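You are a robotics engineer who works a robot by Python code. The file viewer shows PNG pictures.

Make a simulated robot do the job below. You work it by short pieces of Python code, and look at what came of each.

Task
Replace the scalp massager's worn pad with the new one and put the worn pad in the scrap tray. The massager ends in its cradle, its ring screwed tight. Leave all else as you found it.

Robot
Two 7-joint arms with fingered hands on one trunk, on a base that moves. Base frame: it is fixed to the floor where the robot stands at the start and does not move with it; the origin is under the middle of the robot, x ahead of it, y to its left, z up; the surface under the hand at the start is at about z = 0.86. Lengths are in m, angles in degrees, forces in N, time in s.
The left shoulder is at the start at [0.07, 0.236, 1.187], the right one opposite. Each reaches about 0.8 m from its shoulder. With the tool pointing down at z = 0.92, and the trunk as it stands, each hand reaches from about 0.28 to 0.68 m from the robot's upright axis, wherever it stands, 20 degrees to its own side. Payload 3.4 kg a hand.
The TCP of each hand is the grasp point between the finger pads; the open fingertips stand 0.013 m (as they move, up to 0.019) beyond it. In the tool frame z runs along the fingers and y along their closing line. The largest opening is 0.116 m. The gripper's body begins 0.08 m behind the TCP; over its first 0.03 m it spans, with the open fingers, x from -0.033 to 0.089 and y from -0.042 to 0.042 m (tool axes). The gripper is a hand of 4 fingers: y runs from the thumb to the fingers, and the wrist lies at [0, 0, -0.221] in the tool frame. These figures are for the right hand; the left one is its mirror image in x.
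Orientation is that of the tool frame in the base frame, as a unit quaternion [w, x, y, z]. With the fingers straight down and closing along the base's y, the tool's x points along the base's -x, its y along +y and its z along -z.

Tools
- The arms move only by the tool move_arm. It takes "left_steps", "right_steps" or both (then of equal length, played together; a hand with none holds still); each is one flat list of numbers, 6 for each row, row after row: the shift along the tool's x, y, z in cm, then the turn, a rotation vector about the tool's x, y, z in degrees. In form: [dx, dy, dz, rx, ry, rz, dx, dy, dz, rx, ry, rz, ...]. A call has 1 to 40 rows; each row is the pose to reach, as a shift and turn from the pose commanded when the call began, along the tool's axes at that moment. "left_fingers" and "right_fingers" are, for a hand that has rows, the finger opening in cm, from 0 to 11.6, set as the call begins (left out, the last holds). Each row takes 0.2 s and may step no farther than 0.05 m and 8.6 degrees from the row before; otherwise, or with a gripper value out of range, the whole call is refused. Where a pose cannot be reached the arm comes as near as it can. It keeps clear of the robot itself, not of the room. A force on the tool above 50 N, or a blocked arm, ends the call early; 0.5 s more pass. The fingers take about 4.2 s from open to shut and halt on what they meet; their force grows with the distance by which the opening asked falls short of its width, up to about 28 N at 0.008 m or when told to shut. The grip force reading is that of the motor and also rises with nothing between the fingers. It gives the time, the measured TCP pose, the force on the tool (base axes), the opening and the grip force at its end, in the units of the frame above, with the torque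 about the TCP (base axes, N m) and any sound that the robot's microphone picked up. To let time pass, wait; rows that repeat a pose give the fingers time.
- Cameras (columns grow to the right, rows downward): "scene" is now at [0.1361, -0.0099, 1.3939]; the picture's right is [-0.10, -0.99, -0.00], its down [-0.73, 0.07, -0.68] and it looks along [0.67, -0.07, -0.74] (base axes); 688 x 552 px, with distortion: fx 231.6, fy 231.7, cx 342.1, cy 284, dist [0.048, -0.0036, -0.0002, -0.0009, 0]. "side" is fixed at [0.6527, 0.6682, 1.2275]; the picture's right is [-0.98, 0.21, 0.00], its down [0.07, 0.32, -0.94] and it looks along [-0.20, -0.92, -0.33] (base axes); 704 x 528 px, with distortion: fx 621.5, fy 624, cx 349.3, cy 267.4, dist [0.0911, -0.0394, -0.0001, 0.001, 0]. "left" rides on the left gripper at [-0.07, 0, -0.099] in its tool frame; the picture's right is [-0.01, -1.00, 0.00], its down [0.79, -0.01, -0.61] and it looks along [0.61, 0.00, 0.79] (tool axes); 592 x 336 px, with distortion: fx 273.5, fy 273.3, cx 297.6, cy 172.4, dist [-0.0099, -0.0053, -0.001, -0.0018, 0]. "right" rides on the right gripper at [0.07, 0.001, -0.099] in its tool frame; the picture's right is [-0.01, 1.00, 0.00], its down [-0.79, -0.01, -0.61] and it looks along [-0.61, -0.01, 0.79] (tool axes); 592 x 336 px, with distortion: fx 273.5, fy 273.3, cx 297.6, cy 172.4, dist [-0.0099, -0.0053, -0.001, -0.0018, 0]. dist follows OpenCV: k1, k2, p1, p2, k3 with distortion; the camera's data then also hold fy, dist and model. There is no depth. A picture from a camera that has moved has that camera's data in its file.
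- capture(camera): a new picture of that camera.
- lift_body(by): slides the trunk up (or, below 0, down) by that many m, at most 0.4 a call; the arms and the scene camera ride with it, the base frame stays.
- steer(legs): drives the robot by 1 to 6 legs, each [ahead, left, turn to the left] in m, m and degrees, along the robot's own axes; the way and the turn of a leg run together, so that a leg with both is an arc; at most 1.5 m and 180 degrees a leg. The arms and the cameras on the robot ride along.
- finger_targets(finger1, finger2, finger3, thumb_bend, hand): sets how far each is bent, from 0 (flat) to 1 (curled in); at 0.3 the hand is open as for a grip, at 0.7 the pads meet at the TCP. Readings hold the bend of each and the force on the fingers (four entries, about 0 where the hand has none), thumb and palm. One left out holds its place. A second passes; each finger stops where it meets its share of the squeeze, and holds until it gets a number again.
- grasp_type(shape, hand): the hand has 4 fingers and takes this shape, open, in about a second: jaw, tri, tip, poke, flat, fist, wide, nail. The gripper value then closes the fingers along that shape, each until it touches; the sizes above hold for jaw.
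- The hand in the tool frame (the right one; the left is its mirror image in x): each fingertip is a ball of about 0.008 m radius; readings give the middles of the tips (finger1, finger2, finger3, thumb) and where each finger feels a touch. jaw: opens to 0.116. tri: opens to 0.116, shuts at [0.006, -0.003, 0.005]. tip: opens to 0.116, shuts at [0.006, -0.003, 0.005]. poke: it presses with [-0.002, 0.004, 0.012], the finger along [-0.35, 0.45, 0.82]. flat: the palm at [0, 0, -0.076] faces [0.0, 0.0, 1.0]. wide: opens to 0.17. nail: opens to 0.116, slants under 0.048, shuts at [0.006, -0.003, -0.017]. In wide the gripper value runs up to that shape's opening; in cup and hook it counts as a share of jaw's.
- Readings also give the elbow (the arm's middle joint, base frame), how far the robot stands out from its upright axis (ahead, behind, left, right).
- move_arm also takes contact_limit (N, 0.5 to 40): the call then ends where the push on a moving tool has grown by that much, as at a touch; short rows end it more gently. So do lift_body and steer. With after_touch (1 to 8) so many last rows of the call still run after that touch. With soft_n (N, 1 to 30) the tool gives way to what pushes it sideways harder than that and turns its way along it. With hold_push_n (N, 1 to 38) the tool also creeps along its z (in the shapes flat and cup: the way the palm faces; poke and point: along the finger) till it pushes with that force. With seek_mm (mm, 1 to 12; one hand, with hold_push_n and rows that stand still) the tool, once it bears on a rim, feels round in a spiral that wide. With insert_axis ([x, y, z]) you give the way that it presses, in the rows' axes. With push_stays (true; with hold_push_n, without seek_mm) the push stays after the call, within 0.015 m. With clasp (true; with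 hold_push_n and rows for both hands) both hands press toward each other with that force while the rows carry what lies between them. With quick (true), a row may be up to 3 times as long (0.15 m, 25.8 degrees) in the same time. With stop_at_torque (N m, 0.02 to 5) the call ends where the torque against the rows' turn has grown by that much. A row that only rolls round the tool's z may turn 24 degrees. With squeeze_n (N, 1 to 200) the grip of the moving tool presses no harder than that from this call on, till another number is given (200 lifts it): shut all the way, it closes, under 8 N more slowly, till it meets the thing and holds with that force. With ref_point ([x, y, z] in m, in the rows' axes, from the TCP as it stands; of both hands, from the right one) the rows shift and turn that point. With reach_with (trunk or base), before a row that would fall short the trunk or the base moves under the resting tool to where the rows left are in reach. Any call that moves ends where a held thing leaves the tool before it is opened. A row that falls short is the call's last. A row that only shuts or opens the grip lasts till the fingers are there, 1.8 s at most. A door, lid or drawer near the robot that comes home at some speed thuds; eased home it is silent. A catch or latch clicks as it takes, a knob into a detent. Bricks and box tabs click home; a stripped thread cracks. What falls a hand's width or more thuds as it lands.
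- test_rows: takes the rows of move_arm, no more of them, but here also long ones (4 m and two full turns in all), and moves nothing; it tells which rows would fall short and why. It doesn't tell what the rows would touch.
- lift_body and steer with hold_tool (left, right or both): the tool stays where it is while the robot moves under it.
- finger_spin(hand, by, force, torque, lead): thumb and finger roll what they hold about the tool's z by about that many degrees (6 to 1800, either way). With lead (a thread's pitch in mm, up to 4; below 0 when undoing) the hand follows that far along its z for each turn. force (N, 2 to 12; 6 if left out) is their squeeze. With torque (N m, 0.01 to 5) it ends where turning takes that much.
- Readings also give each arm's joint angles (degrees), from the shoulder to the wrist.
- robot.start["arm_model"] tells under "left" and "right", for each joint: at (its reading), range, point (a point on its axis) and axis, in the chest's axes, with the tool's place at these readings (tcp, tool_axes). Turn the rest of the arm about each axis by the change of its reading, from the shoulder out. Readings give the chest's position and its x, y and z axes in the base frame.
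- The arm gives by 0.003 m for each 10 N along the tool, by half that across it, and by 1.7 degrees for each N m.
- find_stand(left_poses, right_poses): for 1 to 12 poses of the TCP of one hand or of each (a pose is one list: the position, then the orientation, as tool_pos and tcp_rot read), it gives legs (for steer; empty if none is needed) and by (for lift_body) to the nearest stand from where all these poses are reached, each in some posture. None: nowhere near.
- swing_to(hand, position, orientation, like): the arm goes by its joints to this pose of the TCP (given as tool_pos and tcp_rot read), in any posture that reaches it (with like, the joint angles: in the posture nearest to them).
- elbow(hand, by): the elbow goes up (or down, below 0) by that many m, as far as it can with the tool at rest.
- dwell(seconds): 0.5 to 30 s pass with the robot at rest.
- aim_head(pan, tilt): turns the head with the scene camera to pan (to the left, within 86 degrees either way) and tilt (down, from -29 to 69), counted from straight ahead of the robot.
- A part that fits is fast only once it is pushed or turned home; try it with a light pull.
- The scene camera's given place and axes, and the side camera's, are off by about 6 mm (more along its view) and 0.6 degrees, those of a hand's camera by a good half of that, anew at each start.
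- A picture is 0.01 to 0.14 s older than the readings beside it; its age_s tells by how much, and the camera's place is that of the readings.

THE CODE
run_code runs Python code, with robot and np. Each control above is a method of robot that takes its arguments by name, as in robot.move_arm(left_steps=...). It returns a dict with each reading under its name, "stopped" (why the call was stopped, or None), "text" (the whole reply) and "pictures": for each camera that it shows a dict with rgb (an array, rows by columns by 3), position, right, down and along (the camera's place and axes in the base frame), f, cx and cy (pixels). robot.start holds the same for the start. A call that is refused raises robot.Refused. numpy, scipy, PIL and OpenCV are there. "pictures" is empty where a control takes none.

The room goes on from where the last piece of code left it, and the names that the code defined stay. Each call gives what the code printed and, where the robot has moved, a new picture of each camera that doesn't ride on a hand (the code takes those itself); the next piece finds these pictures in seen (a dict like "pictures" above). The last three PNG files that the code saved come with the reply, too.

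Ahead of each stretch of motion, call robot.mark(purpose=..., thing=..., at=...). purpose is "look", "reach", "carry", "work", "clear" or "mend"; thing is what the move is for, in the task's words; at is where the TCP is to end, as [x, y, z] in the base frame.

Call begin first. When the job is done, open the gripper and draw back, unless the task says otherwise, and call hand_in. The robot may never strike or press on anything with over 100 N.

Request:
begin()

```text
The code runs in /workdir/runs/start0.
time: 0.0
left_tool_pos: [0.4811, 0.1674, 1.138]
left_tcp_rot: [0.001, 0.0, 1.0, 0.0]
left_contact_force: [0.9, 0.6, -0.8]
left_moment: [-0.02, -0.02, -0.01]
left_width: 0.1158
left_grip_force: 0.0
left_shape: jaw
left_bend: [0.3, 0.3, 0.3, 0.3]
left_finger forces: [0.1, 0.0, 0.0, 0.0, 0.0, 0.0]
left_fingertips: [[-0.0193, 0.0665, 0.0052], [0.0186, 0.0662, 0.0054], [0.0182, -0.066, 0.0057], [-0.0194, -0.0667, 0.005]]
left_joint angles: [106.5, 38.9, -81.3, 90.5, -76.5, 108.4, -35.2]
left_elbow: [0.2885, 0.3844, 1.2585]
right_tool_pos: [0.3751, -0.5798, 1.1034]
right_tcp_rot: [-0.001, 0.0, 1.0, 0.0]
right_contact_force: [-0.2, 0.4, -0.7]
right_moment: [0.0, 0.01, -0.04]
right_width: 0.1158
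right_grip_force: 0.0
right_shape: jaw
right_bend: [0.3, 0.3, 0.3, 0.3]
right_finger forces: [0.1, 0.0, 0.1, 0.1, 0.1, 0.1]
right_fingertips: [[0.0197, 0.0665, 0.0051], [-0.0189, 0.0655, 0.0044], [-0.0193, -0.0656, 0.0056], [0.0187, -0.0655, 0.0049]]
right_joint angles: [7.9, 114.1, -9.1, 80.6, -66.3, 93.3, 77.6]
right_elbow: [0.0834, -0.4871, 1.2976]
trunk travel left (down, up): [-0.694, 0.246]
robot x, y, heading: [0.0023, 0.0017, -0.1]
stands out: [0.576, 0.263, 0.453, 0.655]
chest position: [0.0032, -0.001, 1.187]
chest axes: [[1.0, 0.0, -0.0023], [0.0, 1.0, 0.0011], [0.0023, -0.0011, 1.0]]
head pan, tilt: [-5.8, 47.4]
at 0 s; pictures: scene, side
```

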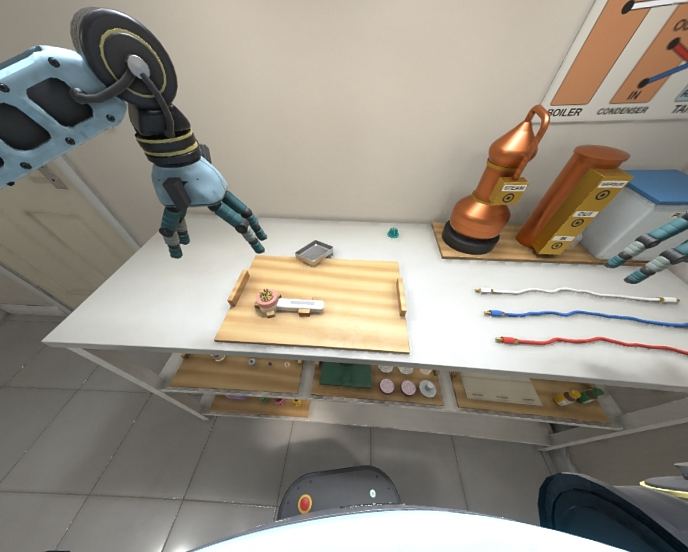

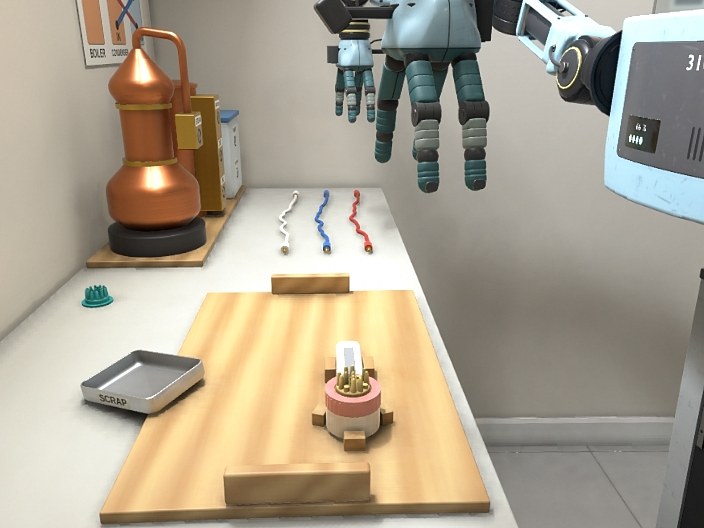

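```python
from PIL import Image
import cv2
def save(name, rgb, box=None, s=1):
    im = Image.fromarray(np.asarray(rgb).astype(np.uint8))
    if box: im = im.crop(box)
    if s!=1: im = im.resize((int(im.width*s), int(im.height*s)), Image.LANCZOS)
    im.save(name)
print(robot.start.keys())
P0 = robot.start['pictures']
for k,v in P0.items():
    print(k, {a:b for a,b in v.items() if a!='rgb'})
L0 = robot.capture(camera='left')
print(L0.keys())
L0=L0['pictures']['left']
print({a:b for a,b in L0.items() if a!='rgb'})
save('a.png', P0['side']['rgb'], (280,320,430,470), 6)
save('b.png', P0['scene']['rgb'], (215,215,425,365), 5)
save('c.png', L0['rgb'], None, 2)
print(robot.start['arm_model'])
```

```text
dict_keys(['stopped', 'text', 'time', 'left_tool_pos', 'left_tcp_rot', 'left_contact_force', 'left_moment', 'left_width', 'left_grip_force', 'left_shape', 'left_bend', 'left_finger forces', 'left_fingertips', 'left_joint angles', 'left_elbow', 'right_tool_pos', 'right_tcp_rot', 'right_contact_force', 'right_moment', 'right_width', 'right_grip_force', 'right_shape', 'right_bend', 'right_finger forces', 'right_fingertips', 'right_joint angles', 'right_elbow', 'trunk travel left (down, up)', 'robot x, y, heading', 'stands out', 'chest position', 'chest axes', 'head pan, tilt', 'pictures', 'arm_model'])
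scene {'position': array([ 0.1361, -0.0099,  1.3939]), 'right': array([-1.006e-01, -9.949e-01, -9.000e-04]), 'down': array([-0.7333,  0.0748, -0.6757]), 'along': array([ 0.6724, -0.0674, -0.7372]), 'f': 231.6, 'cx': 342.1, 'cy': 284.0, 'fy': 231.7, 'dist': array([ 0.048 , -0.0036, -0.0002, -0.0009,  0.    ]), 'model': 'radial', 'age_s': 0.044}
right {'position': array([ 0.3067, -0.5776,  1.2021]), 'right': array([8.5e-03, 1.0e+00, 4.0e-04]), 'down': array([ 0.7952, -0.0071,  0.6063]), 'along': array([ 0.6063, -0.0049, -0.7952]), 'f': 273.5, 'cx': 297.6, 'cy': 172.4, 'fy': 273.3, 'dist': array([-0.0099, -0.0053, -0.001 , -0.0018,  0.    ]), 'model': 'radial', 'age_s': 0.054}
left {'position': array([0.5493, 0.1677, 1.2366]), 'right': array([ 8.1e-03, -1.0e+00, -5.0e-04]), 'down': array([-0.7957, -0.0067,  0.6057]), 'along': array([-0.6057, -0.0045, -0.7957]), 'f': 273.5, 'cx': 297.6, 'cy': 172.4, 'fy': 273.3, 'dist': array([-0.0099, -0.0053, -0.001 , -0.0018,  0.    ]), 'model': 'radial', 'age_s': 0.033}
side {'position': array([0.6527, 0.6682, 1.2275]), 'right': array([-0.9781,  0.2082,  0.    ]), 'down': array([ 0.0688,  0.3234, -0.9438]), 'along': array([-0.1965, -0.9231, -0.3306]), 'f': 621.5, 'cx': 349.3, 'cy': 267.4, 'fy': 624.0, 'dist': array([ 0.0911, -0.0394, -0.0001,  0.001 ,  0.    ]), 'model': 'radial', 'age_s': 0.036}
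dict_keys(['stopped', 'text', 'taken', 'pictures'])
{'position': array([0.5493, 0.1677, 1.2366]), 'right': array([ 8.1e-03, -1.0e+00, -5.0e-04]), 'down': array([-0.7957, -0.0067,  0.6057]), 'along': array([-0.6057, -0.0045, -0.7957]), 'f': 273.5, 'cx': 297.6, 'cy': 172.4, 'fy': 273.3, 'dist': array([-0.0099, -0.0053, -0.001 , -0.0018,  0.    ]), 'model': 'radial', 'age_s': 0.033}
{'left': {'at': [106.5, 38.87, -81.35, 90.52, -76.47, 108.43, -35.17], 'range': [[-66.0, 170.0], [-23.0, 147.0], [-147.0, 147.0], [2.0, 144.0], [-164.0, 164.0], [-115.0, 115.0], [-172.0, 172.0]], 'point': [[0.0672, 0.1705, 0.0001], [0.0672, 0.2374, 0.0], [0.1285, 0.2889, 0.0182], [0.2871, 0.3871, 0.07], [0.3615, 0.3296, 0.1076], [0.4739, 0.1696, 0.1737], [0.4742, 0.1695, 0.1187]], 'axis': [[0.0, -1.0, 0.0011], [-0.2862, 0.0011, 0.9582], [-0.746, -0.6278, -0.2221], [0.3734, -0.1182, -0.9201], [-0.5445, 0.7751, -0.3205], [0.8175, 0.5759, 0.0036], [-0.0056, 0.0017, 1.0]], 'slides': [False, False, False, False, False, False, False], 'tcp': [0.4751, 0.1693, -0.0477], 'tool_axes': [[-1.0, 0.0002, -0.0056], [0.0002, 1.0, -0.0017], [0.0056, -0.0017, -1.0]]}, 'right': {'at': [7.91, 114.13, -9.12, 80.56, -66.32, 93.32, 77.65], 'range': [[-66.0, 170.0], [-23.0, 147.0], [-147.0, 147.0], [2.0, 144.0], [-164.0, 164.0], [-115.0, 115.0], [-172.0, 172.0]], 'point': [[0.0672, -0.1678, 0.0004], [0.0672, -0.2347, 0.0005], [0.0626, -0.3096, 0.0338], [0.0802, -0.4861, 0.1114], [0.1686, -0.5323, 0.1289], [0.3698, -0.5764, 0.1416], [0.37, -0.5764, 0.0866]], 'axis': [[0.0, -1.0, 0.0011], [-0.9902, -0.0002, -0.14], [-0.0572, -0.9121, 0.4059], [0.0309, 0.4048, 0.9139], [0.975, -0.2135, 0.0617], [0.214, 0.9768, -0.0004], [0.0036, -0.0012, -1.0]], 'slides': [False, False, False, False, False, False, False], 'tcp': [0.3706,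 -0.5766, -0.0798], 'tool_axes': [[-1.0, 0.0, -0.0036], [0.0001, 1.0, -0.0012], [0.0036, -0.0012, -1.0]]}}
at 0 s; pictures: a.png, b.png, c.png
```

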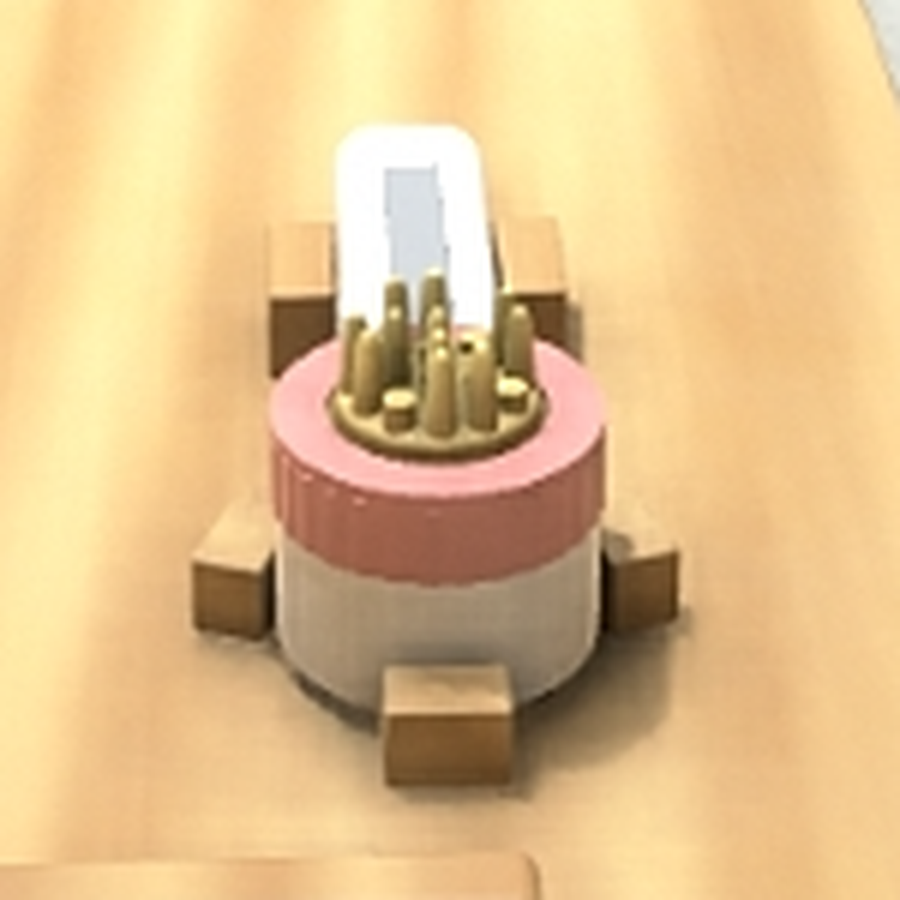

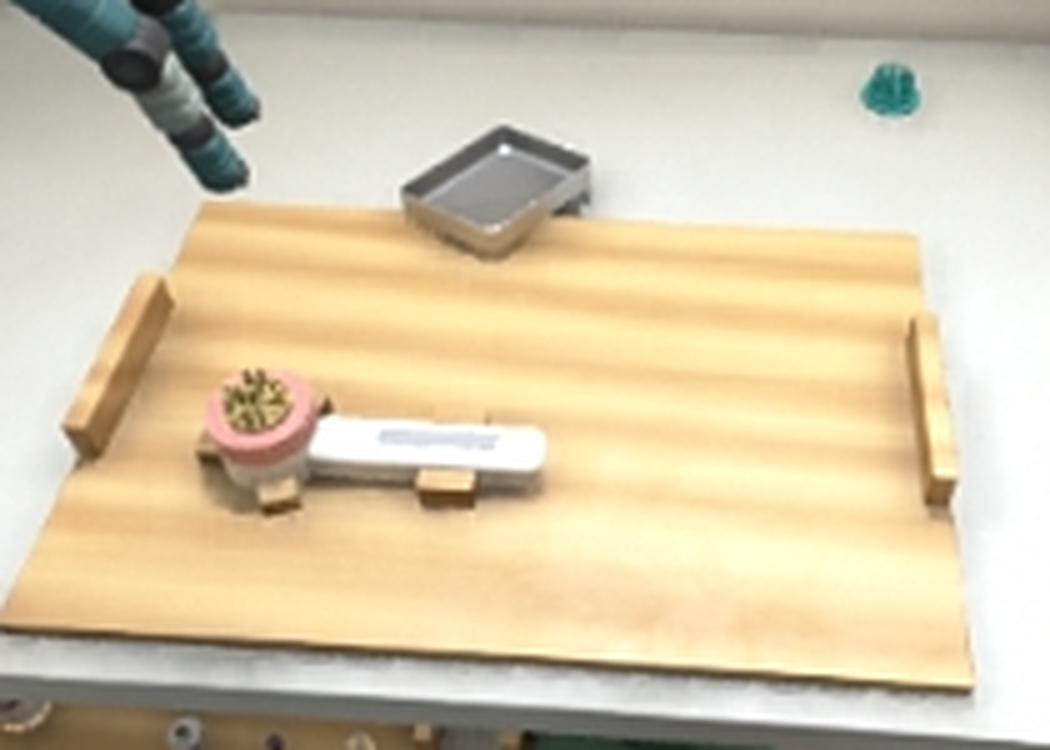

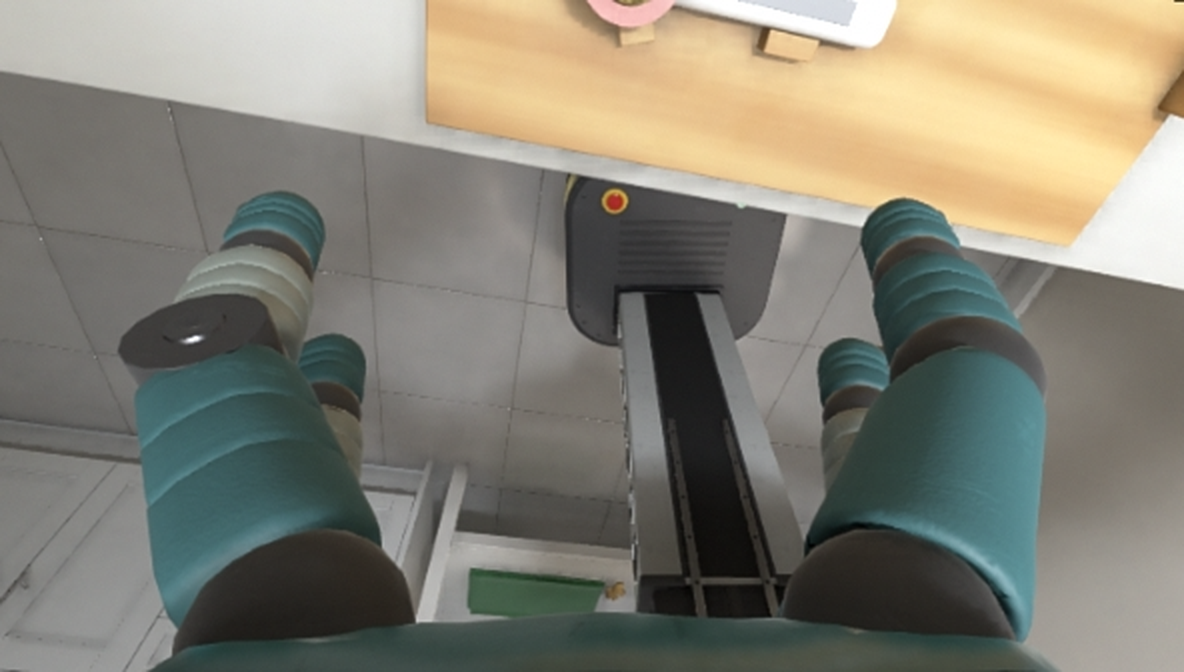

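```python
from scipy.spatial.transform import Rotation as Rot
from scipy.optimize import least_squares
def Kd(c): return np.array([[c['f'],0,c['cx']],[0,c.get('fy',c['f']),c['cy']],[0,0,1]],float), np.array(c['dist'],float)
def Rc(c): return np.array([c['right'],c['down'],c['along']],float)
def ray(c,uv):
    K,d=Kd(c)
    p=cv2.undistortPoints(np.array([[uv]],float),K,d)[0,0]
    v=Rc(c).T@np.array([p[0],p[1],1.0]); return np.array(c['position'],float), v/np.linalg.norm(v)
def proj(c,X):
    K,d=Kd(c); X=np.atleast_2d(np.array(X,float))
    Y=(X-np.array(c['position']))@Rc(c).T
    uv,_=cv2.projectPoints(Y,np.zeros(3),np.zeros(3),K,d); return uv[:,0,:]
def onz(c,uv,z):
    o,v=ray(c,uv); return o+v*(z-o[2])/v[2]
def tri(obs):
    A=np.zeros((3,3));b=np.zeros(3)
    for c,uv in obs:
        o,v=ray(c,uv); M=np.eye(3)-np.outer(v,v); A+=M; b+=M@o
    X=np.linalg.solve(A,b)
    e=[np.linalg.norm((np.eye(3)-np.outer(ray(c,uv)[1],ray(c,uv)[1]))@(X-ray(c,uv)[0])) for c,uv in obs]
    return X.round(4),np.round(e,4)
S=P0['scene'];D=P0['side']
def za(u,v): return (280+u/6-0.5,320+v/6-0.5)
def zb(u,v): return (215+u/5-0.5,215+v/5-0.5)
def zc(u,v): return (u/2-0.5,v/2-0.5)
print('ring top', tri([(D,za(438,412)),(S,zb(259,410))]))
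print('board near-left', tri([(D,(490,502)),(S,zb(2,626)),(L0,zc(428,123))]))
print('board near-right', tri([(D,(413,290)),(S,zb(972,686)),(L0,zc(1070,246))]))
print('board far-left', tri([(D,(100,514)),(S,zb(203,203))]))
print('board far-right', tri([(D,(208,293)),(S,zb(917,236))]))
print('new pad', tri([(D,(97.5,300)),(S,zb(891,97))]))
print('tray', tri([(D,(142,376)),(S,zb(497,178))]))
save('a.png', D['rgb'], (70,270,130,320), 14)
save('b.png', D['rgb'], (70,335,220,430), 6)
save('c.png', S['rgb'], (375,218,411,248), 20)
```

```text
ring top (array([0.5412, 0.1502, 0.9203]), array([0.0023, 0.0023]))
board near-left (array([0.4525, 0.2733, 0.8757]), array([0.0028, 0.0036, 0.0014]))
board near-right (array([ 0.3708, -0.1883,  0.8768]), array([0.0011, 0.0054, 0.0046]))
board far-left (array([0.763 , 0.2223, 0.8783]), array([0.0033, 0.0033]))
board far-right (array([ 0.6817, -0.248 ,  0.8777]), array([0.0042, 0.0042]))
new pad (array([ 0.8433, -0.2723,  0.8709]), array([0.0043, 0.0043]))
tray (array([0.7503, 0.0247, 0.8928]), array([0.0047, 0.0047]))
at 0 s; pictures: a.png, b.png, c.png
```

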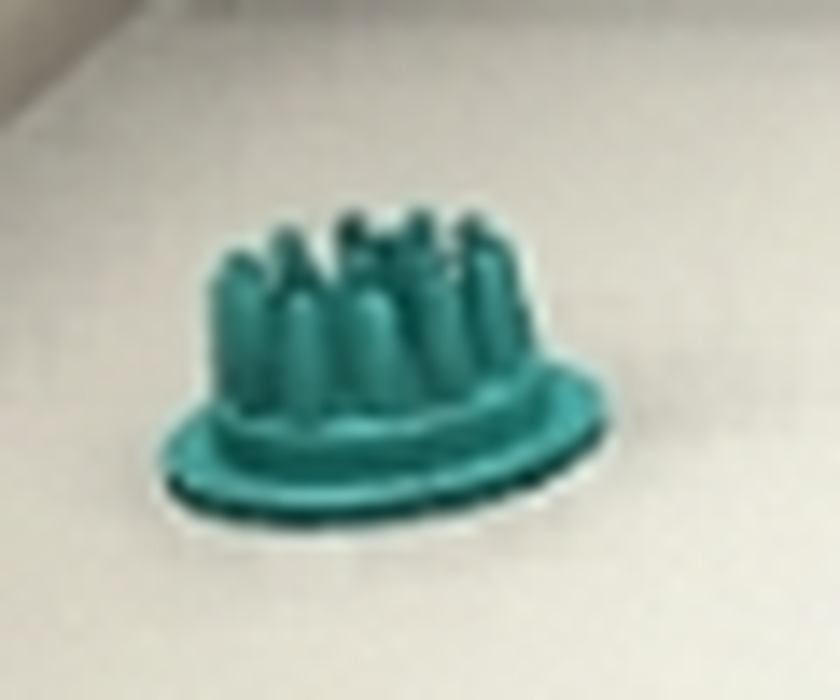

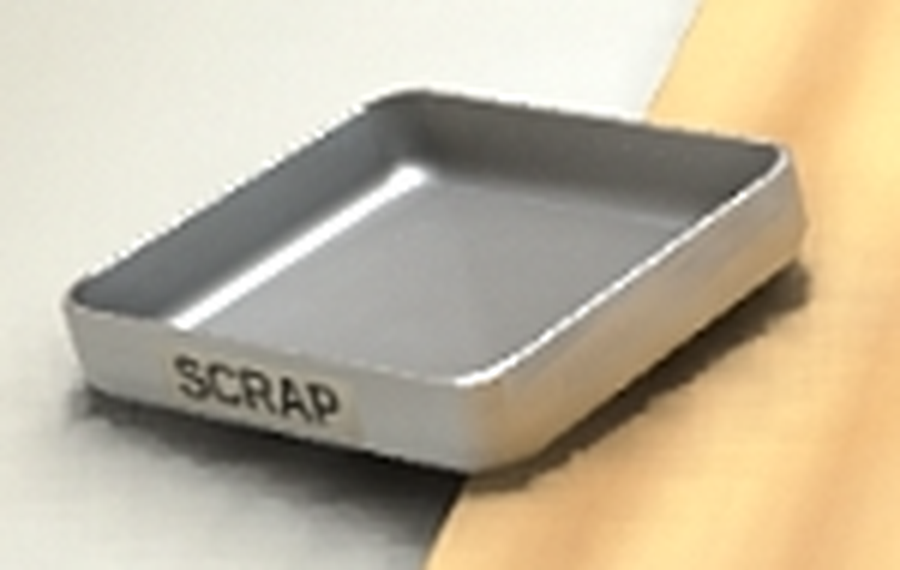

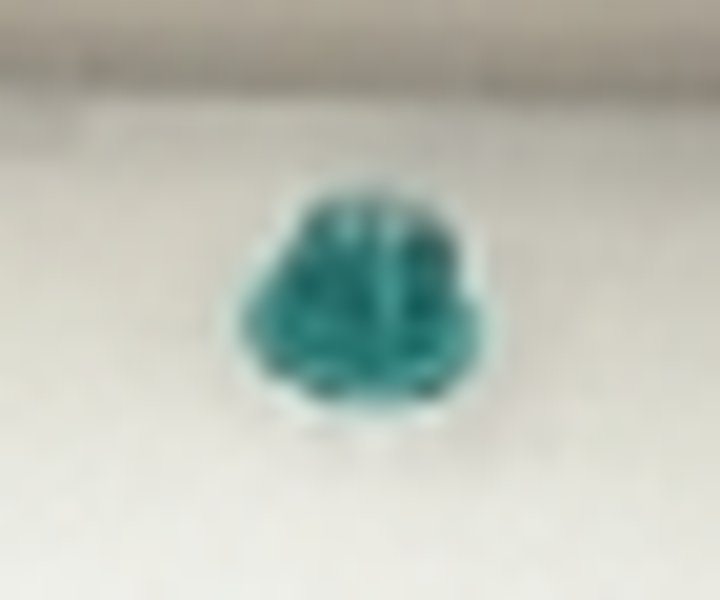

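```python
print('leg foot', onz(S,(208,418),0))
print('table corner', onz(S,(43,341),0.862), 'edge', onz(S,(350,359),0.862), onz(S,(680,387),0.862))
print('table back', onz(S,(300,220),0.862), onz(S,(420,224),0.862))
print('base button', tri([(S,(305,504)),(L0,zc(614,201))]))
for z in (0.2,0.25,0.3,0.35):
    print(z,'base front', onz(S,(340,467),z), onz(S,(283,500),z), onz(S,(398,492),z))
for z in (0.1,0.2,0.3,0.4,0.5,0.6):
    print(z,'shelf1', onz(S,(340,404),z), 'shelf2', onz(S,(340,425),z))
save('a.png', S['rgb'], (130,330,630,552), 3)
qd=[0,0,1,0]
def Rdown(yaw): return Rot.from_euler('z',yaw,degrees=True)*Rot.from_quat([0,1,0,0])
def q(R): 
    x=R.as_quat(); return [float(x[3]),float(x[0]),float(x[1]),float(x[2])]
def Rq(w): return Rot.from_quat([w[1],w[2],w[3],w[0]])
r=robot.find_stand(left_poses=[[0.541,0.15,0.915]+qd,[0.541,0.15,1.0]+qd], right_poses=[[0.541,0.15,0.93]+q(Rdown(30)),[0.843,-0.272,0.88]+qd,[0.843,-0.272,0.96]+qd,[0.75,0.025,0.92]+qd])
print(r['text'])
R0=robot.capture(camera='right')['pictures']['right']
save('b.png',R0['rgb'],None,2)
```

```text
leg foot [0.53186282 0.65632681 0.        ]
table corner [0.50856707 0.67766298 0.862     ] edge [ 0.37713572 -0.05288434  0.862     ] [ 0.25840376 -0.7333959   0.862     ]
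table back [0.9964702  0.07865279 0.862     ] [ 0.91631915 -0.40490846  0.862     ]
base button (array([0.1483, 0.1252, 0.259 ]), array([0.0067, 0.0067]))
0.2 base front [ 0.23975028 -0.01140945  0.2       ] [0.17068294 0.20637074 0.2       ] [ 0.14792277 -0.22204033  0.2       ]
0.25 base front [ 0.23540945 -0.01134624  0.25      ] [0.16923462 0.19731342 0.25      ] [ 0.14742764 -0.21315599  0.25      ]
0.3 base front [ 0.23106862 -0.01128302  0.3       ] [0.1677863  0.18825609 0.3       ] [ 0.14693251 -0.20427165  0.3       ]
0.35 base front [ 0.22672779 -0.01121981  0.35      ] [0.16633798 0.17919877 0.35      ] [ 0.14643738 -0.19538731  0.35      ]
0.1 shelf1 [ 0.49214955 -0.03432057  0.1       ] shelf2 [ 0.40153317 -0.02582998  0.1       ]
0.2 shelf1 [ 0.464632   -0.03243321  0.2       ] shelf2 [ 0.38101897 -0.02459882  0.2       ]
0.3 shelf1 [ 0.43711445 -0.03054585  0.3       ] shelf2 [ 0.36050478 -0.02336766  0.3       ]
0.4 shelf1 [ 0.4095969  -0.02865849  0.4       ] shelf2 [ 0.33999058 -0.0221365   0.4       ]
0.5 shelf1 [ 0.38207936 -0.02677113  0.5       ] shelf2 [ 0.31947639 -0.02090534  0.5       ]
0.6 shelf1 [ 0.35456181 -0.02488376  0.6       ] shelf2 [ 0.29896219 -0.01967418  0.6       ]
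legs: None
by: None
at 0 s; pictures: scene, side, a.png, b.png
```

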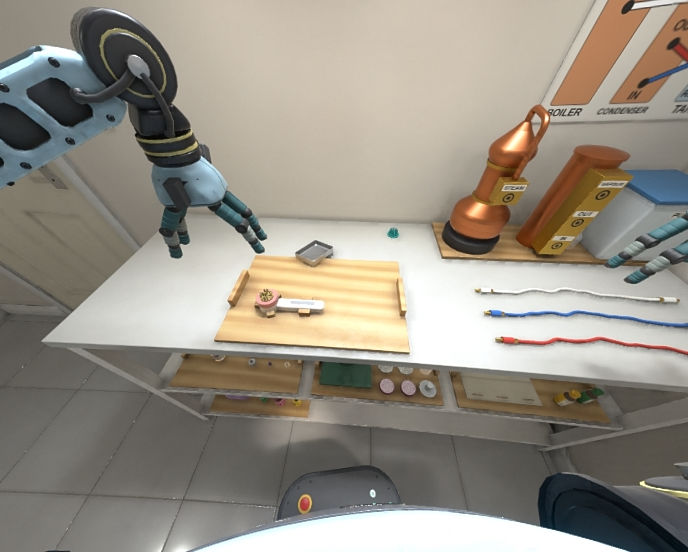

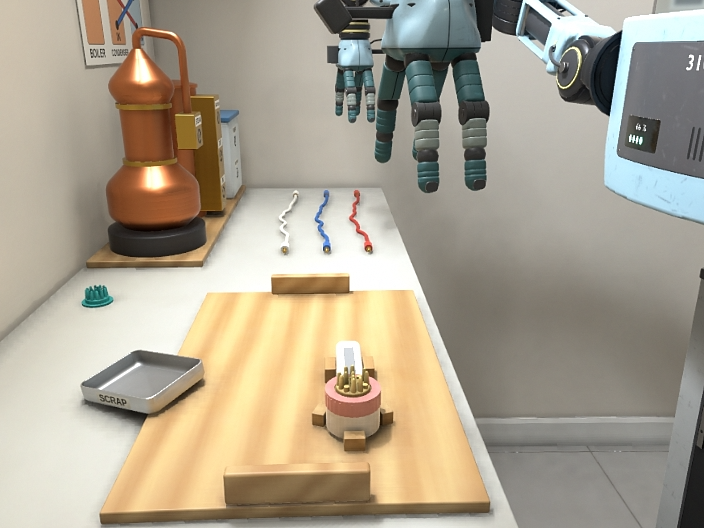

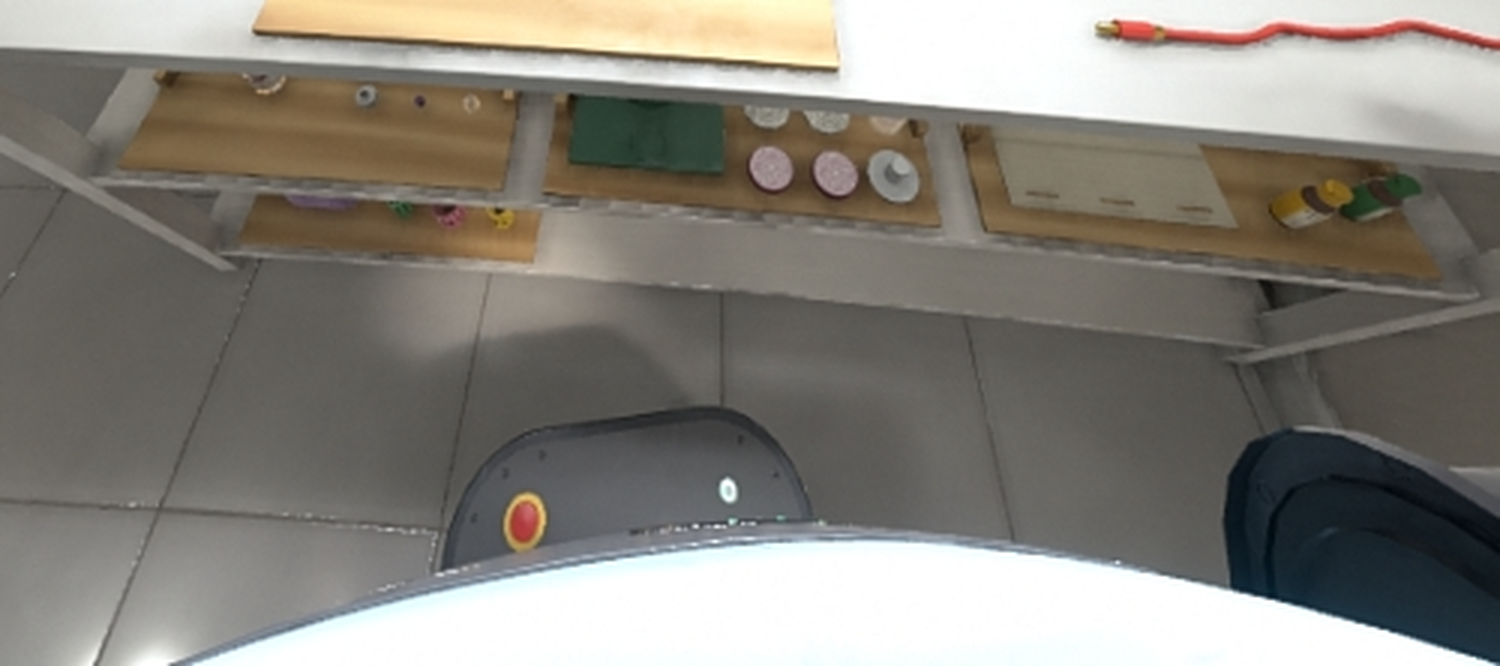

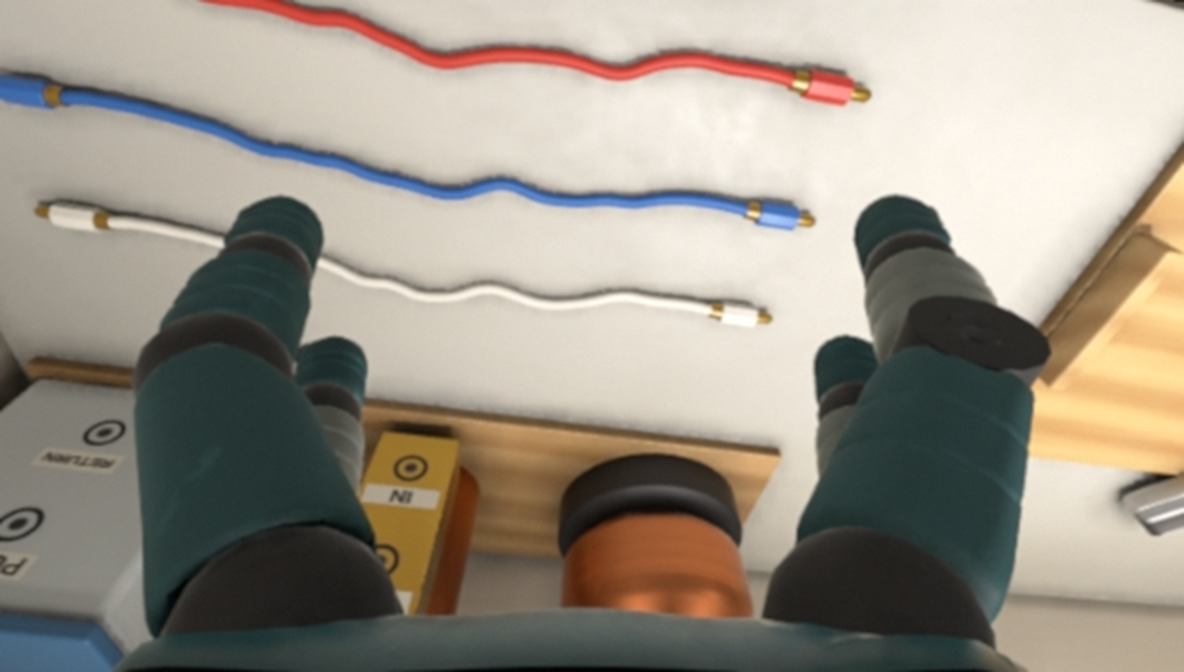

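```python
AM=robot.start['arm_model']
def fk(hand,qq,full=False):
    m=AM[hand]; R=np.eye(3); t=np.zeros(3); pts=[]
    for i in range(7):
        a=np.array(m['axis'][i]); a=a/np.linalg.norm(a); p=np.array(m['point'][i])
        pts.append(R@p+t)
        Ri=Rot.from_rotvec(a*np.radians(qq[i]-m['at'][i])).as_matrix()
        t=R@(p-Ri@p)+t; R=R@Ri
    T=Rot.from_matrix(np.array(m['tool_axes']).T).as_matrix()
    if full: return R@np.array(m['tcp'])+t, R@T, np.array(pts)
    return R@np.array(m['tcp'])+t, R@T
def ik(hand,p,R,stand,q0=None,h=1.187):
    Rb=Rot.from_euler('z',stand[2],degrees=True)
    pc=Rb.inv().apply(np.array(p)-np.array([stand[0],stand[1],h])); Rl=(Rb.inv()*R).as_matrix()
    m=AM[hand]; lo,hi=np.array(m['range']).T
    if q0 is None: q0=np.array(m['at'])
    q0=np.clip(q0,lo+3.1,hi-3.1)
    def f(x):
        a,B=fk(hand,x)
        return np.r_[(a-pc)*1000, np.degrees(Rot.from_matrix(B@Rl.T).as_rotvec())*3, (x-q0)*0.005]
    s=least_squares(f,q0,bounds=(lo+3,hi-3))
    return s.x.round(0), round(np.linalg.norm(s.fun[:3]),1), round(np.linalg.norm(s.fun[3:6])/3,1)
for hnd in ('left','right'):
    P=np.array(AM[hnd]['point']); print(np.linalg.norm(P[3]-P[1]),np.linalg.norm(P[5]-P[3]))
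def Rt(yaw,tilt,spin=0):
    # fingers lean forward (toward heading yaw) by tilt
    return Rot.from_euler('z',yaw,degrees=True)*Rot.from_euler('y',-tilt,degrees=True)*Rdown(spin)
# base outline
for uv in [(445,560),(470,480),(520,432),(600,420),(700,407),(750,420),(790,470),(810,515)]:
    print(onz(S,(130+uv[0]/3,330+uv[1]/3),0.25).round(3),end=' ')
print()
n=np.array([np.cos(np.radians(-10)),np.sin(np.radians(-10)),0])
print('legs n', onz(S,(130+232/3,330+269/3),0)@n, onz(S,(130+1235/3,330+362/3),0)@n)
for st in [(0.12,-0.02,0),(0.115,-0.05,5),(0.105,-0.08,10),(0.10,-0.10,15),(0.095,-0.12,20)]:
    print('stand',st, 'n',round(np.dot(st[:2],n[:2]),3))
    for tilt in (20,25,30,35):
        print('  pad',tilt, ik('right',[0.843,-0.272,0.877],Rt(0,tilt),st,q0=np.array([70,40,-40,40,-50,70,60.]),h=1.15))
    print('  L ring', ik('left',[0.541,0.15,0.917],Rdown(0),st,h=1.15))
    print('  R head', ik('right',[0.541,0.15,0.93],Rt(60,28),st,h=1.15))
    print('  R tray', ik('right',[0.75,0.025,0.9],Rt(40,28),st,h=1.15))
```

```text
0.2750747171224575 0.30488387953448765
0.2750813879563646 0.30485125881321207
[0.131 0.21  0.25 ] [0.193 0.186 0.25 ] [0.23  0.128 0.25 ] [0.231 0.027 0.25 ] [ 0.23  -0.101  0.25 ] [ 0.212 -0.162  0.25 ] [ 0.163 -0.2    0.25 ] [ 0.123 -0.213  0.25 ] 
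legs n 0.4023095540118764 0.40262185308427156
stand (0.12, -0.02, 0) n 0.122
  pad 20 (array([  82.,    7.,  -76.,   11., -106.,   64.,   94.]), np.float64(1.8), np.float64(0.7))
  pad 25 (array([  79.,   20.,  -81.,   35., -107.,   61.,  107.]), np.float64(0.0), np.float64(0.0))
  pad 30 (array([  75.,   26.,  -75.,   47., -116.,   59.,  114.]), np.float64(0.0), np.float64(0.0))
  pad 35 (array([  70.,   30.,  -70.,   56., -125.,   57.,  118.]), np.float64(0.0), np.float64(0.0))
  L ring (array([ 90.,  51., -92., 115., -91.,  88., -26.]), np.float64(0.0), np.float64(0.0))
  R head (array([ -63.,  144.,   60.,  127., -103.,   22.,  130.]), np.float64(128.7), np.float64(20.2))
  R tray (array([-63., 144.,  50., 106., -95.,  19., 124.]), np.float64(126.0), np.float64(18.0))
stand (0.115, -0.05, 5) n 0.122
  pad 20 (array([  80.,   22.,  -81.,   34., -105.,   67.,  108.]), np.float64(0.0), np.float64(0.0))
  pad 25 (array([  77.,   29.,  -76.,   47., -114.,   64.,  115.]), np.float64(0.0), np.float64(0.0))
  pad 30 (array([  72.,   33.,  -71.,   56., -122.,   62.,  120.]), np.float64(0.0), np.float64(0.0))
  pad 35 (array([  67.,   35.,  -66.,   63., -130.,   60.,  124.]), np.float64(0.0), np.float64(0.0))
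  L ring (array([ 90.,  47., -92., 109., -91.,  88., -33.]), np.float64(0.0), np.float64(0.0))
  R head (array([ -63.,  144.,   59.,  126., -104.,   23.,  133.]), np.float64(127.3), np.float64(20.4))
  R tray (array([-63., 144.,  49., 104., -96.,  20., 128.]), np.float64(115.3), np.float64(17.2))
stand (0.105, -0.08, 10) n 0.117
  pad 20 (array([  79.,   29.,  -78.,   42., -109.,   68.,  114.]), np.float64(0.0), np.float64(0.0))
  pad 25 (array([  74.,   34.,  -74.,   52., -117.,   66.,  120.]), np.float64(0.0), np.float64(0.0))
  pad 30 (array([  70.,   37.,  -68.,   61., -125.,   64.,  124.]), np.float64(0.0), np.float64(0.0))
  pad 35 (array([  64.,   39.,  -63.,   67., -132.,   62.,  128.]), np.float64(0.0), np.float64(0.0))
  L ring (array([ 89.,  42., -92., 101., -91.,  88., -40.]), np.float64(0.0), np.float64(0.0))
  R head (array([ -63.,  144.,   59.,  123., -105.,   23.,  136.]), np.float64(125.6), np.float64(20.5))
  R tray (array([-63., 144.,  48., 101., -96.,  21., 130.]), np.float64(107.1), np.float64(16.7))
stand (0.1, -0.1, 15) n 0.116
  pad 20 (array([  76.,   37.,  -74.,   50., -113.,   71.,  119.]), np.float64(0.0), np.float64(0.0))
  pad 25 (array([  71.,   41.,  -70.,   59., -120.,   68.,  124.]), np.float64(0.0), np.float64(0.0))
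  pad 30 (array([  66.,   43.,  -65.,   66., -127.,   66.,  128.]), np.float64(0.0), np.float64(0.0))
  pad 35 (array([  61.,   45.,  -60.,   72., -134.,   64.,  131.]), np.float64(0.0), np.float64(0.0))
  L ring (array([ 89.,  35., -91.,  93., -90.,  88., -47.]), np.float64(0.0), np.float64(0.0))
  R head (array([-63., 144.,  58., 121.,  75., -24., -42.]), np.float64(114.4), np.float64(19.7))
  R tray (array([-63., 144.,  46.,  99., -95.,  23., 132.]), np.float64(90.3), np.float64(15.1))
stand (0.095, -0.12, 20) n 0.114
  pad 20 (array([  73.,   44.,  -70.,   57., -115.,   72.,  123.]), np.float64(0.0), np.float64(0.0))
  pad 25 (array([  68.,   47.,  -66.,   65., -121.,   70.,  127.]), np.float64(0.0), np.float64(0.0))
  pad 30 (array([  63.,   49.,  -61.,   71., -128.,   68.,  131.]), np.float64(0.0), np.float64(0.0))
  pad 35 (array([  57.,   51.,  -57.,   77., -135.,   65.,  134.]), np.float64(0.0), np.float64(0.0))
  L ring (array([ 89.,  28., -92.,  85., -90.,  88., -53.]), np.float64(0.0), np.float64(0.0))
  R head (array([ -63.,  144.,   57.,  118., -104.,   26.,  141.]), np.float64(102.5), np.float64(18.7))
  R tray (array([-63., 144.,  45.,  96., -93.,  24., 133.]), np.float64(74.0), np.float64(13.3))
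at 0 s; pictures: none, as the robot has not moved
```

```python
obs={'steam':tri([(S,(510,196)),(D,(197,130))]),'stillbase':tri([(S,(472,236)),(D,(157,232))]),'stilltop':tri([(S,(530,118)),(D,(137,48))]),'pipe':tri([(S,(546,116)),(D,(182,45))]),'cond':tri([(S,(614,176)),(D,(216,97))])}
for k,v in obs.items(): print(k,v)
def arc(leg,s):
    th=np.radians(leg[2])*s
    if th==0: return np.zeros(2),0
    M=np.array([[np.sin(th),-(1-np.cos(th))],[1-np.cos(th),np.sin(th)]])/np.radians(leg[2])
    return M@np.array(leg[:2]),th
leg=[0.093,-0.022,28]
for s in np.linspace(0,1,8):
    d,th=arc(leg,s); Rz=np.array([[np.cos(th),-np.sin(th)],[np.sin(th),np.cos(th)]])
    pts=[d+Rz@np.array([0.375+a,-0.58+b]) for a in (-0.035,0.045) for b in (-0.075,0.075)]
    print(round(s,2),(d+Rz@np.array([0.375,-0.58])).round(3),{k:round(min(np.linalg.norm(p-v[0][:2]) for p in pts),3) for k,v in obs.items()})
st=(0.097,0.003,28)
g=np.array([70,40,-70,60,-100,70,100.])
for tilt in (5,10,15): print(tilt,ik('right',[0.843,-0.272,0.877],Rt(-10,tilt),st,q0=g))
print(ik('right',[0.541,0.15,0.93],Rt(50,12),st,q0=g),ik('right',[0.541,0.15,0.93],Rt(20,12),st,q0=g),ik('right',[0.75,0.025,0.9],Rt(20,12),st,q0=g))
for yaw in (28,0,-60,-90): print(yaw,ik('left',[0.541,0.15,0.917],Rdown(yaw),st))
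```

```text
steam (array([ 0.6824, -0.5094,  1.0875]), array([0.0005, 0.0005]))
stillbase (array([ 0.7725, -0.5352,  0.8955]), array([0.0002, 0.0002]))
stilltop (array([ 0.7712, -0.5275,  1.2282]), array([0.006, 0.006]))
pipe (array([ 0.6976, -0.5024,  1.2409]), array([0.0132, 0.0132]))
cond (array([ 0.6451, -0.7061,  1.134 ]), array([0.0051, 0.0051]))
0.0 [ 0.375 -0.58 ] {'steam': np.float64(0.262), 'stillbase': np.float64(0.354), 'stilltop': np.float64(0.352), 'pipe': np.float64(0.278), 'cond': np.float64(0.231)}
0.14 [ 0.428 -0.555] {'steam': np.float64(0.217), 'stillbase': np.float64(0.308), 'stilltop': np.float64(0.308), 'pipe': np.float64(0.231), 'cond': np.float64(0.185)}
0.29 [ 0.479 -0.527] {'steam': np.float64(0.171), 'stillbase': np.float64(0.246), 'stilltop': np.float64(0.247), 'pipe': np.float64(0.188), 'cond': np.float64(0.157)}
0.43 [ 0.528 -0.495] {'steam': np.float64(0.107), 'stillbase': np.float64(0.186), 'stilltop': np.float64(0.186), 'pipe': np.float64(0.124), 'cond': np.float64(0.158)}
0.57 [ 0.575 -0.459] {'steam': np.float64(0.045), 'stillbase': np.float64(0.135), 'stilltop': np.float64(0.133), 'pipe': np.float64(0.061), 'cond': np.float64(0.185)}
0.71 [ 0.619 -0.421] {'steam': np.float64(0.034), 'stillbase': np.float64(0.105), 'stilltop': np.float64(0.099), 'pipe': np.float64(0.029), 'cond': np.float64(0.206)}
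0.86 [ 0.66  -0.379] {'steam': np.float64(0.053), 'stillbase': np.float64(0.114), 'stilltop': np.float64(0.106), 'pipe': np.float64(0.056), 'cond': np.float64(0.245)}
1.0 [ 0.698 -0.335] {'steam': np.float64(0.094), 'stillbase': np.float64(0.137), 'stilltop': np.float64(0.13), 'pipe': np.float64(0.085), 'cond': np.float64(0.294)}
5 (array([  72.,   52.,  -71.,   29., -101.,   78.,  104.]), np.float64(0.0), np.float64(0.0))
10 (array([  68.,   60.,  -70.,   46., -102.,   73.,  113.]), np.float64(0.0), np.float64(0.0))
15 (array([  65.,   66.,  -71.,   56., -103.,   68.,  119.]), np.float64(0.0), np.float64(0.0))
(array([  72.,   36.,  -77.,  110., -112.,   88.,  139.]), np.float64(0.0), np.float64(0.0)) (array([  68.,   31.,  -73.,  108., -119.,   98.,  169.]), np.float64(0.0), np.float64(0.0)) (array([  71.,   46.,  -74.,   79., -111.,   80.,  130.]), np.float64(0.0), np.float64(0.0))
28 (array([ 86.,  -2., -94.,  69., -92.,  85., -18.]), np.float64(0.0), np.float64(0.0))
0 (array([ 86.,  -2., -95.,  69., -92.,  85., -46.]), np.float64(0.0), np.float64(0.0))
-60 (array([  86.,   -2.,  -95.,   69.,  -92.,   84., -106.]), np.float64(0.0), np.float64(0.0))
-90 (array([  87.,   -2.,  -95.,   69.,  -91.,   84., -136.]), np.float64(0.0), np.float64(0.0))
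at 0 s; pictures: none, as the robot has not moved
```

```python
from scipy.spatial.transform import Slerp
from scipy.interpolate import PchipInterpolator
last=robot.start
def pose(h,r=None):
    r=r or last; return np.array(r[h+'_tool_pos'],float), Rq(r[h+'_tcp_rot'])
def rel(p0,R0,poses):
    out=[]
    for p,R in poses:
        out+=list(R0.inv().apply(np.array(p)-p0)*100)+list(np.degrees((R0.inv()*R).as_rotvec()))
    return [float(round(x,3)) for x in out]
def path(p0,R0,wps,vmax=0.04,wmax=8.0,n=None,smooth=0.0):
    ps=np.array([p0]+[w[0] for w in wps],float); Rs=Rot.concatenate([R0]+[w[1] for w in wps])
    c=[max(np.linalg.norm(ps[i+1]-ps[i])/vmax,np.degrees((Rs[i].inv()*Rs[i+1]).magnitude())/wmax,1e-3) for i in range(len(wps))]
    u=np.r_[0,np.cumsum(c)]; T=u[-1]; u=u/T
    fp=PchipInterpolator(u,ps); fr=Slerp(u,Rs)
    N=n or max(1,int(np.ceil(T)))
    while True:
        t=np.arange(0,N+1)/N
        a=min(0.5,2.5/N)
        s=np.where(t<a,t*t/(2*a*(1-a)),np.where(t>1-a,1-(1-t)**2/(2*a*(1-a)),(t-a/2)/(1-a))); s=np.clip(s,0,1)
        P=fp(s); R=fr(s)
        if n or (np.linalg.norm(np.diff(P,axis=0),axis=1).max()<=vmax*1.1 and np.degrees((R[:-1].inv()*R[1:]).magnitude()).max()<=min(8.5,wmax*1.06)): break
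        N+=1
    return [(P[i],R[i]) for i in range(1,N+1)]
def show(r,hs=('left','right')):
    print('t',r['time'],'stopped',r['stopped'])
    for h in hs:
        print(h,{k[len(h)+1:]:r[k] for k in r if k.startswith(h+'_')})
    print({k:r[k] for k in r if not k.startswith(('left_','right_')) and k not in ('text','pictures','time','stopped','chest axes','stands out','head pan, tilt','trunk travel left (down, up)')})
def go(vmax=0.04,wmax=8.0,test=False,quiet=False,**kw):
    global last
    hs=[h for h in ('left','right') if h in kw]; W={h:kw.pop(h) for h in hs}
    N=max(len(path(*pose(h),W[h],vmax,wmax)) for h in hs)
    a={h+'_steps':rel(*pose(h),path(*pose(h),W[h],vmax,wmax,n=N)) for h in hs}
    if test:
        print(N,robot.test_rows(**a)['text']); return
    last=robot.move_arm(**a,**kw)
    if not quiet: show(last,hs)
    return last
def cap(c): return robot.capture(camera=c)['pictures'][c]
go(left=[([0.461,-0.079,1.03],Rdown(-40))],right=[([0.41,-0.39,1.08],Rdown(15))],test=True)
```

```text
9 every row is in reach
left fingertips at the last pose, as now bent (base frame): [[0.516, -0.04, 1.025], [0.487, -0.016, 1.025], [0.402, -0.117, 1.025], [0.431, -0.141, 1.025]]
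right fingertips at the last pose, as now bent (base frame): [[0.374, -0.329, 1.077], [0.411, -0.319, 1.077], [0.445, -0.447, 1.077], [0.408, -0.457, 1.077]]
at 0 s; pictures: scene, side
```

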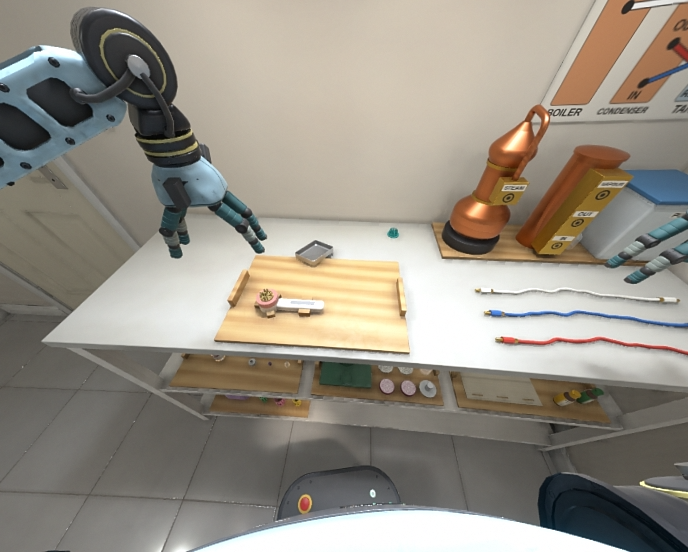

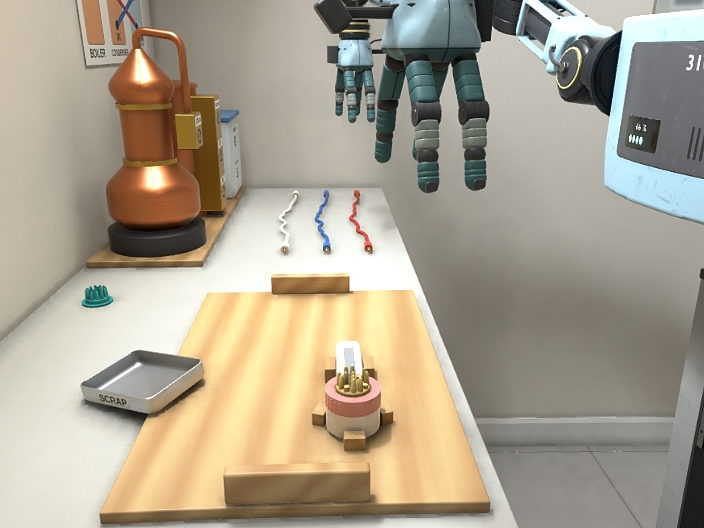

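```python
robot.mark(purpose='reach',thing="massager's ring",at=[0.541,0.150,1.03])
last=robot.grasp_type(shape='tip',hand='right')
print(last['right_fingertips'])
go(left=[([0.461,-0.079,1.03],Rdown(-40))],right=[([0.41,-0.39,1.08],Rdown(15))],left_fingers=7.0,right_fingers=5.6)
L1=cap('left')
last=robot.steer(legs=[[0.093,-0.022,28]]); show(last)
L2=cap('left'); r_L2=last; R2=cap('right'); r_R2=last
save('a.png',L2['rgb'],None,2); save('b.png',R2['rgb'],None,2)
```

```text
[[0.0197, 0.0665, 0.0051], [-0.0189, 0.0655, 0.0044], [-0.0193, -0.0656, 0.0056], [0.0187, -0.0655, 0.0049]]
t 4.1 stopped None
left {'tool_pos': [0.4614, -0.08, 1.0294], 'tcp_rot': [0.001, 0.342, 0.94, -0.001], 'contact_force': [-0.2, -0.4, -0.2], 'moment': [-0.03, 0.02, 0.0], 'width': 0.0702, 'grip_force': 0.1, 'shape': 'jaw', 'bend': [0.46, 0.46, 0.46, 0.46], 'finger forces': [0.0, 0.0, 0.0, 0.0, 0.0, 0.1], 'fingertips': [[-0.0192, 0.0422, 0.0049], [0.0191, 0.0415, 0.0052], [0.0192, -0.0417, 0.0051], [-0.0193, -0.0424, 0.0054]], 'joint angles': [98.4, -0.9, -88.5, 71.5, -82.7, 93.6, -57.2], 'elbow': [0.3435, 0.2058, 1.2271]}
right {'tool_pos': [0.4083, -0.3886, 1.0826], 'tcp_rot': [-0.001, -0.127, 0.992, 0.0], 'contact_force': [0.6, -0.6, 0.0], 'moment': [0.02, 0.0, 0.02], 'width': 0.0552, 'grip_force': 0.1, 'shape': 'tip', 'bend': [0.51, 0.51, 0.51, 0.51], 'finger forces': [0.0, 0.0, 0.1, 0.1, 0.1, 0.1], 'fingertips': [[0.0189, 0.0353, 0.006], [-0.0195, 0.0363, 0.005], [-0.0188, -0.0357, 0.0047], [0.0185, -0.0354, 0.0036]], 'joint angles': [-6.0, 121.5, 9.0, 107.9, -59.6, 82.4, 95.3], 'elbow': [0.112, -0.4672, 1.3332]}
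{"left joints allow a turn about the tool's z of": [110.0, -230.0], "right joints allow a turn about the tool's z of": [90.0, -270.0], 'robot x, y, heading': [0.0023, 0.0017, -0.1], 'chest position': [0.0019, -0.0011, 1.1872]}
t 6.3 stopped None
left {'tool_pos': [0.5419, 0.1493, 1.0301], 'tcp_rot': [0.001, 0.103, 0.995, -0.001], 'contact_force': [-0.4, 0.1, 0.3], 'moment': [-0.01, -0.01, 0.03], 'width': 0.0702, 'grip_force': 0.1, 'shape': 'jaw', 'bend': [0.46, 0.46, 0.46, 0.46], 'finger forces': [0.0, 0.0, 0.1, 0.0, 0.0, 0.0], 'fingertips': [[-0.0192, 0.0422, 0.0049], [0.0191, 0.0415, 0.0052], [0.0192, -0.0417, 0.0051], [-0.0193, -0.0424, 0.0054]], 'joint angles': [98.4, -0.8, -88.5, 71.6, -82.6, 93.6, -57.2], 'elbow': [0.2995, 0.3407, 1.2247]}
right {'tool_pos': [0.6408, -0.1485, 1.0813], 'tcp_rot': [-0.002, -0.365, 0.931, 0.0], 'contact_force': [-0.5, -0.1, 0.3], 'moment': [0.0, -0.01, 0.01], 'width': 0.0552, 'grip_force': 0.0, 'shape': 'tip', 'bend': [0.51, 0.51, 0.51, 0.51], 'finger forces': [0.0, 0.0, 0.0, 0.0, 0.1, 0.0], 'fingertips': [[0.0189, 0.0353, 0.006], [-0.0195, 0.0363, 0.005], [-0.0188, -0.0357, 0.0047], [0.0185, -0.0354, 0.0036]], 'joint angles': [-5.9, 121.5, 8.9, 108.0, -59.6, 82.4, 95.4], 'elbow': [0.4182, -0.3562, 1.3339]}
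{'robot x, y, heading': [0.0989, 0.0036, 28.0], 'chest position': [0.0991, 0.0021, 1.188]}
at 6 s; pictures: scene, side, a.png, b.png
```

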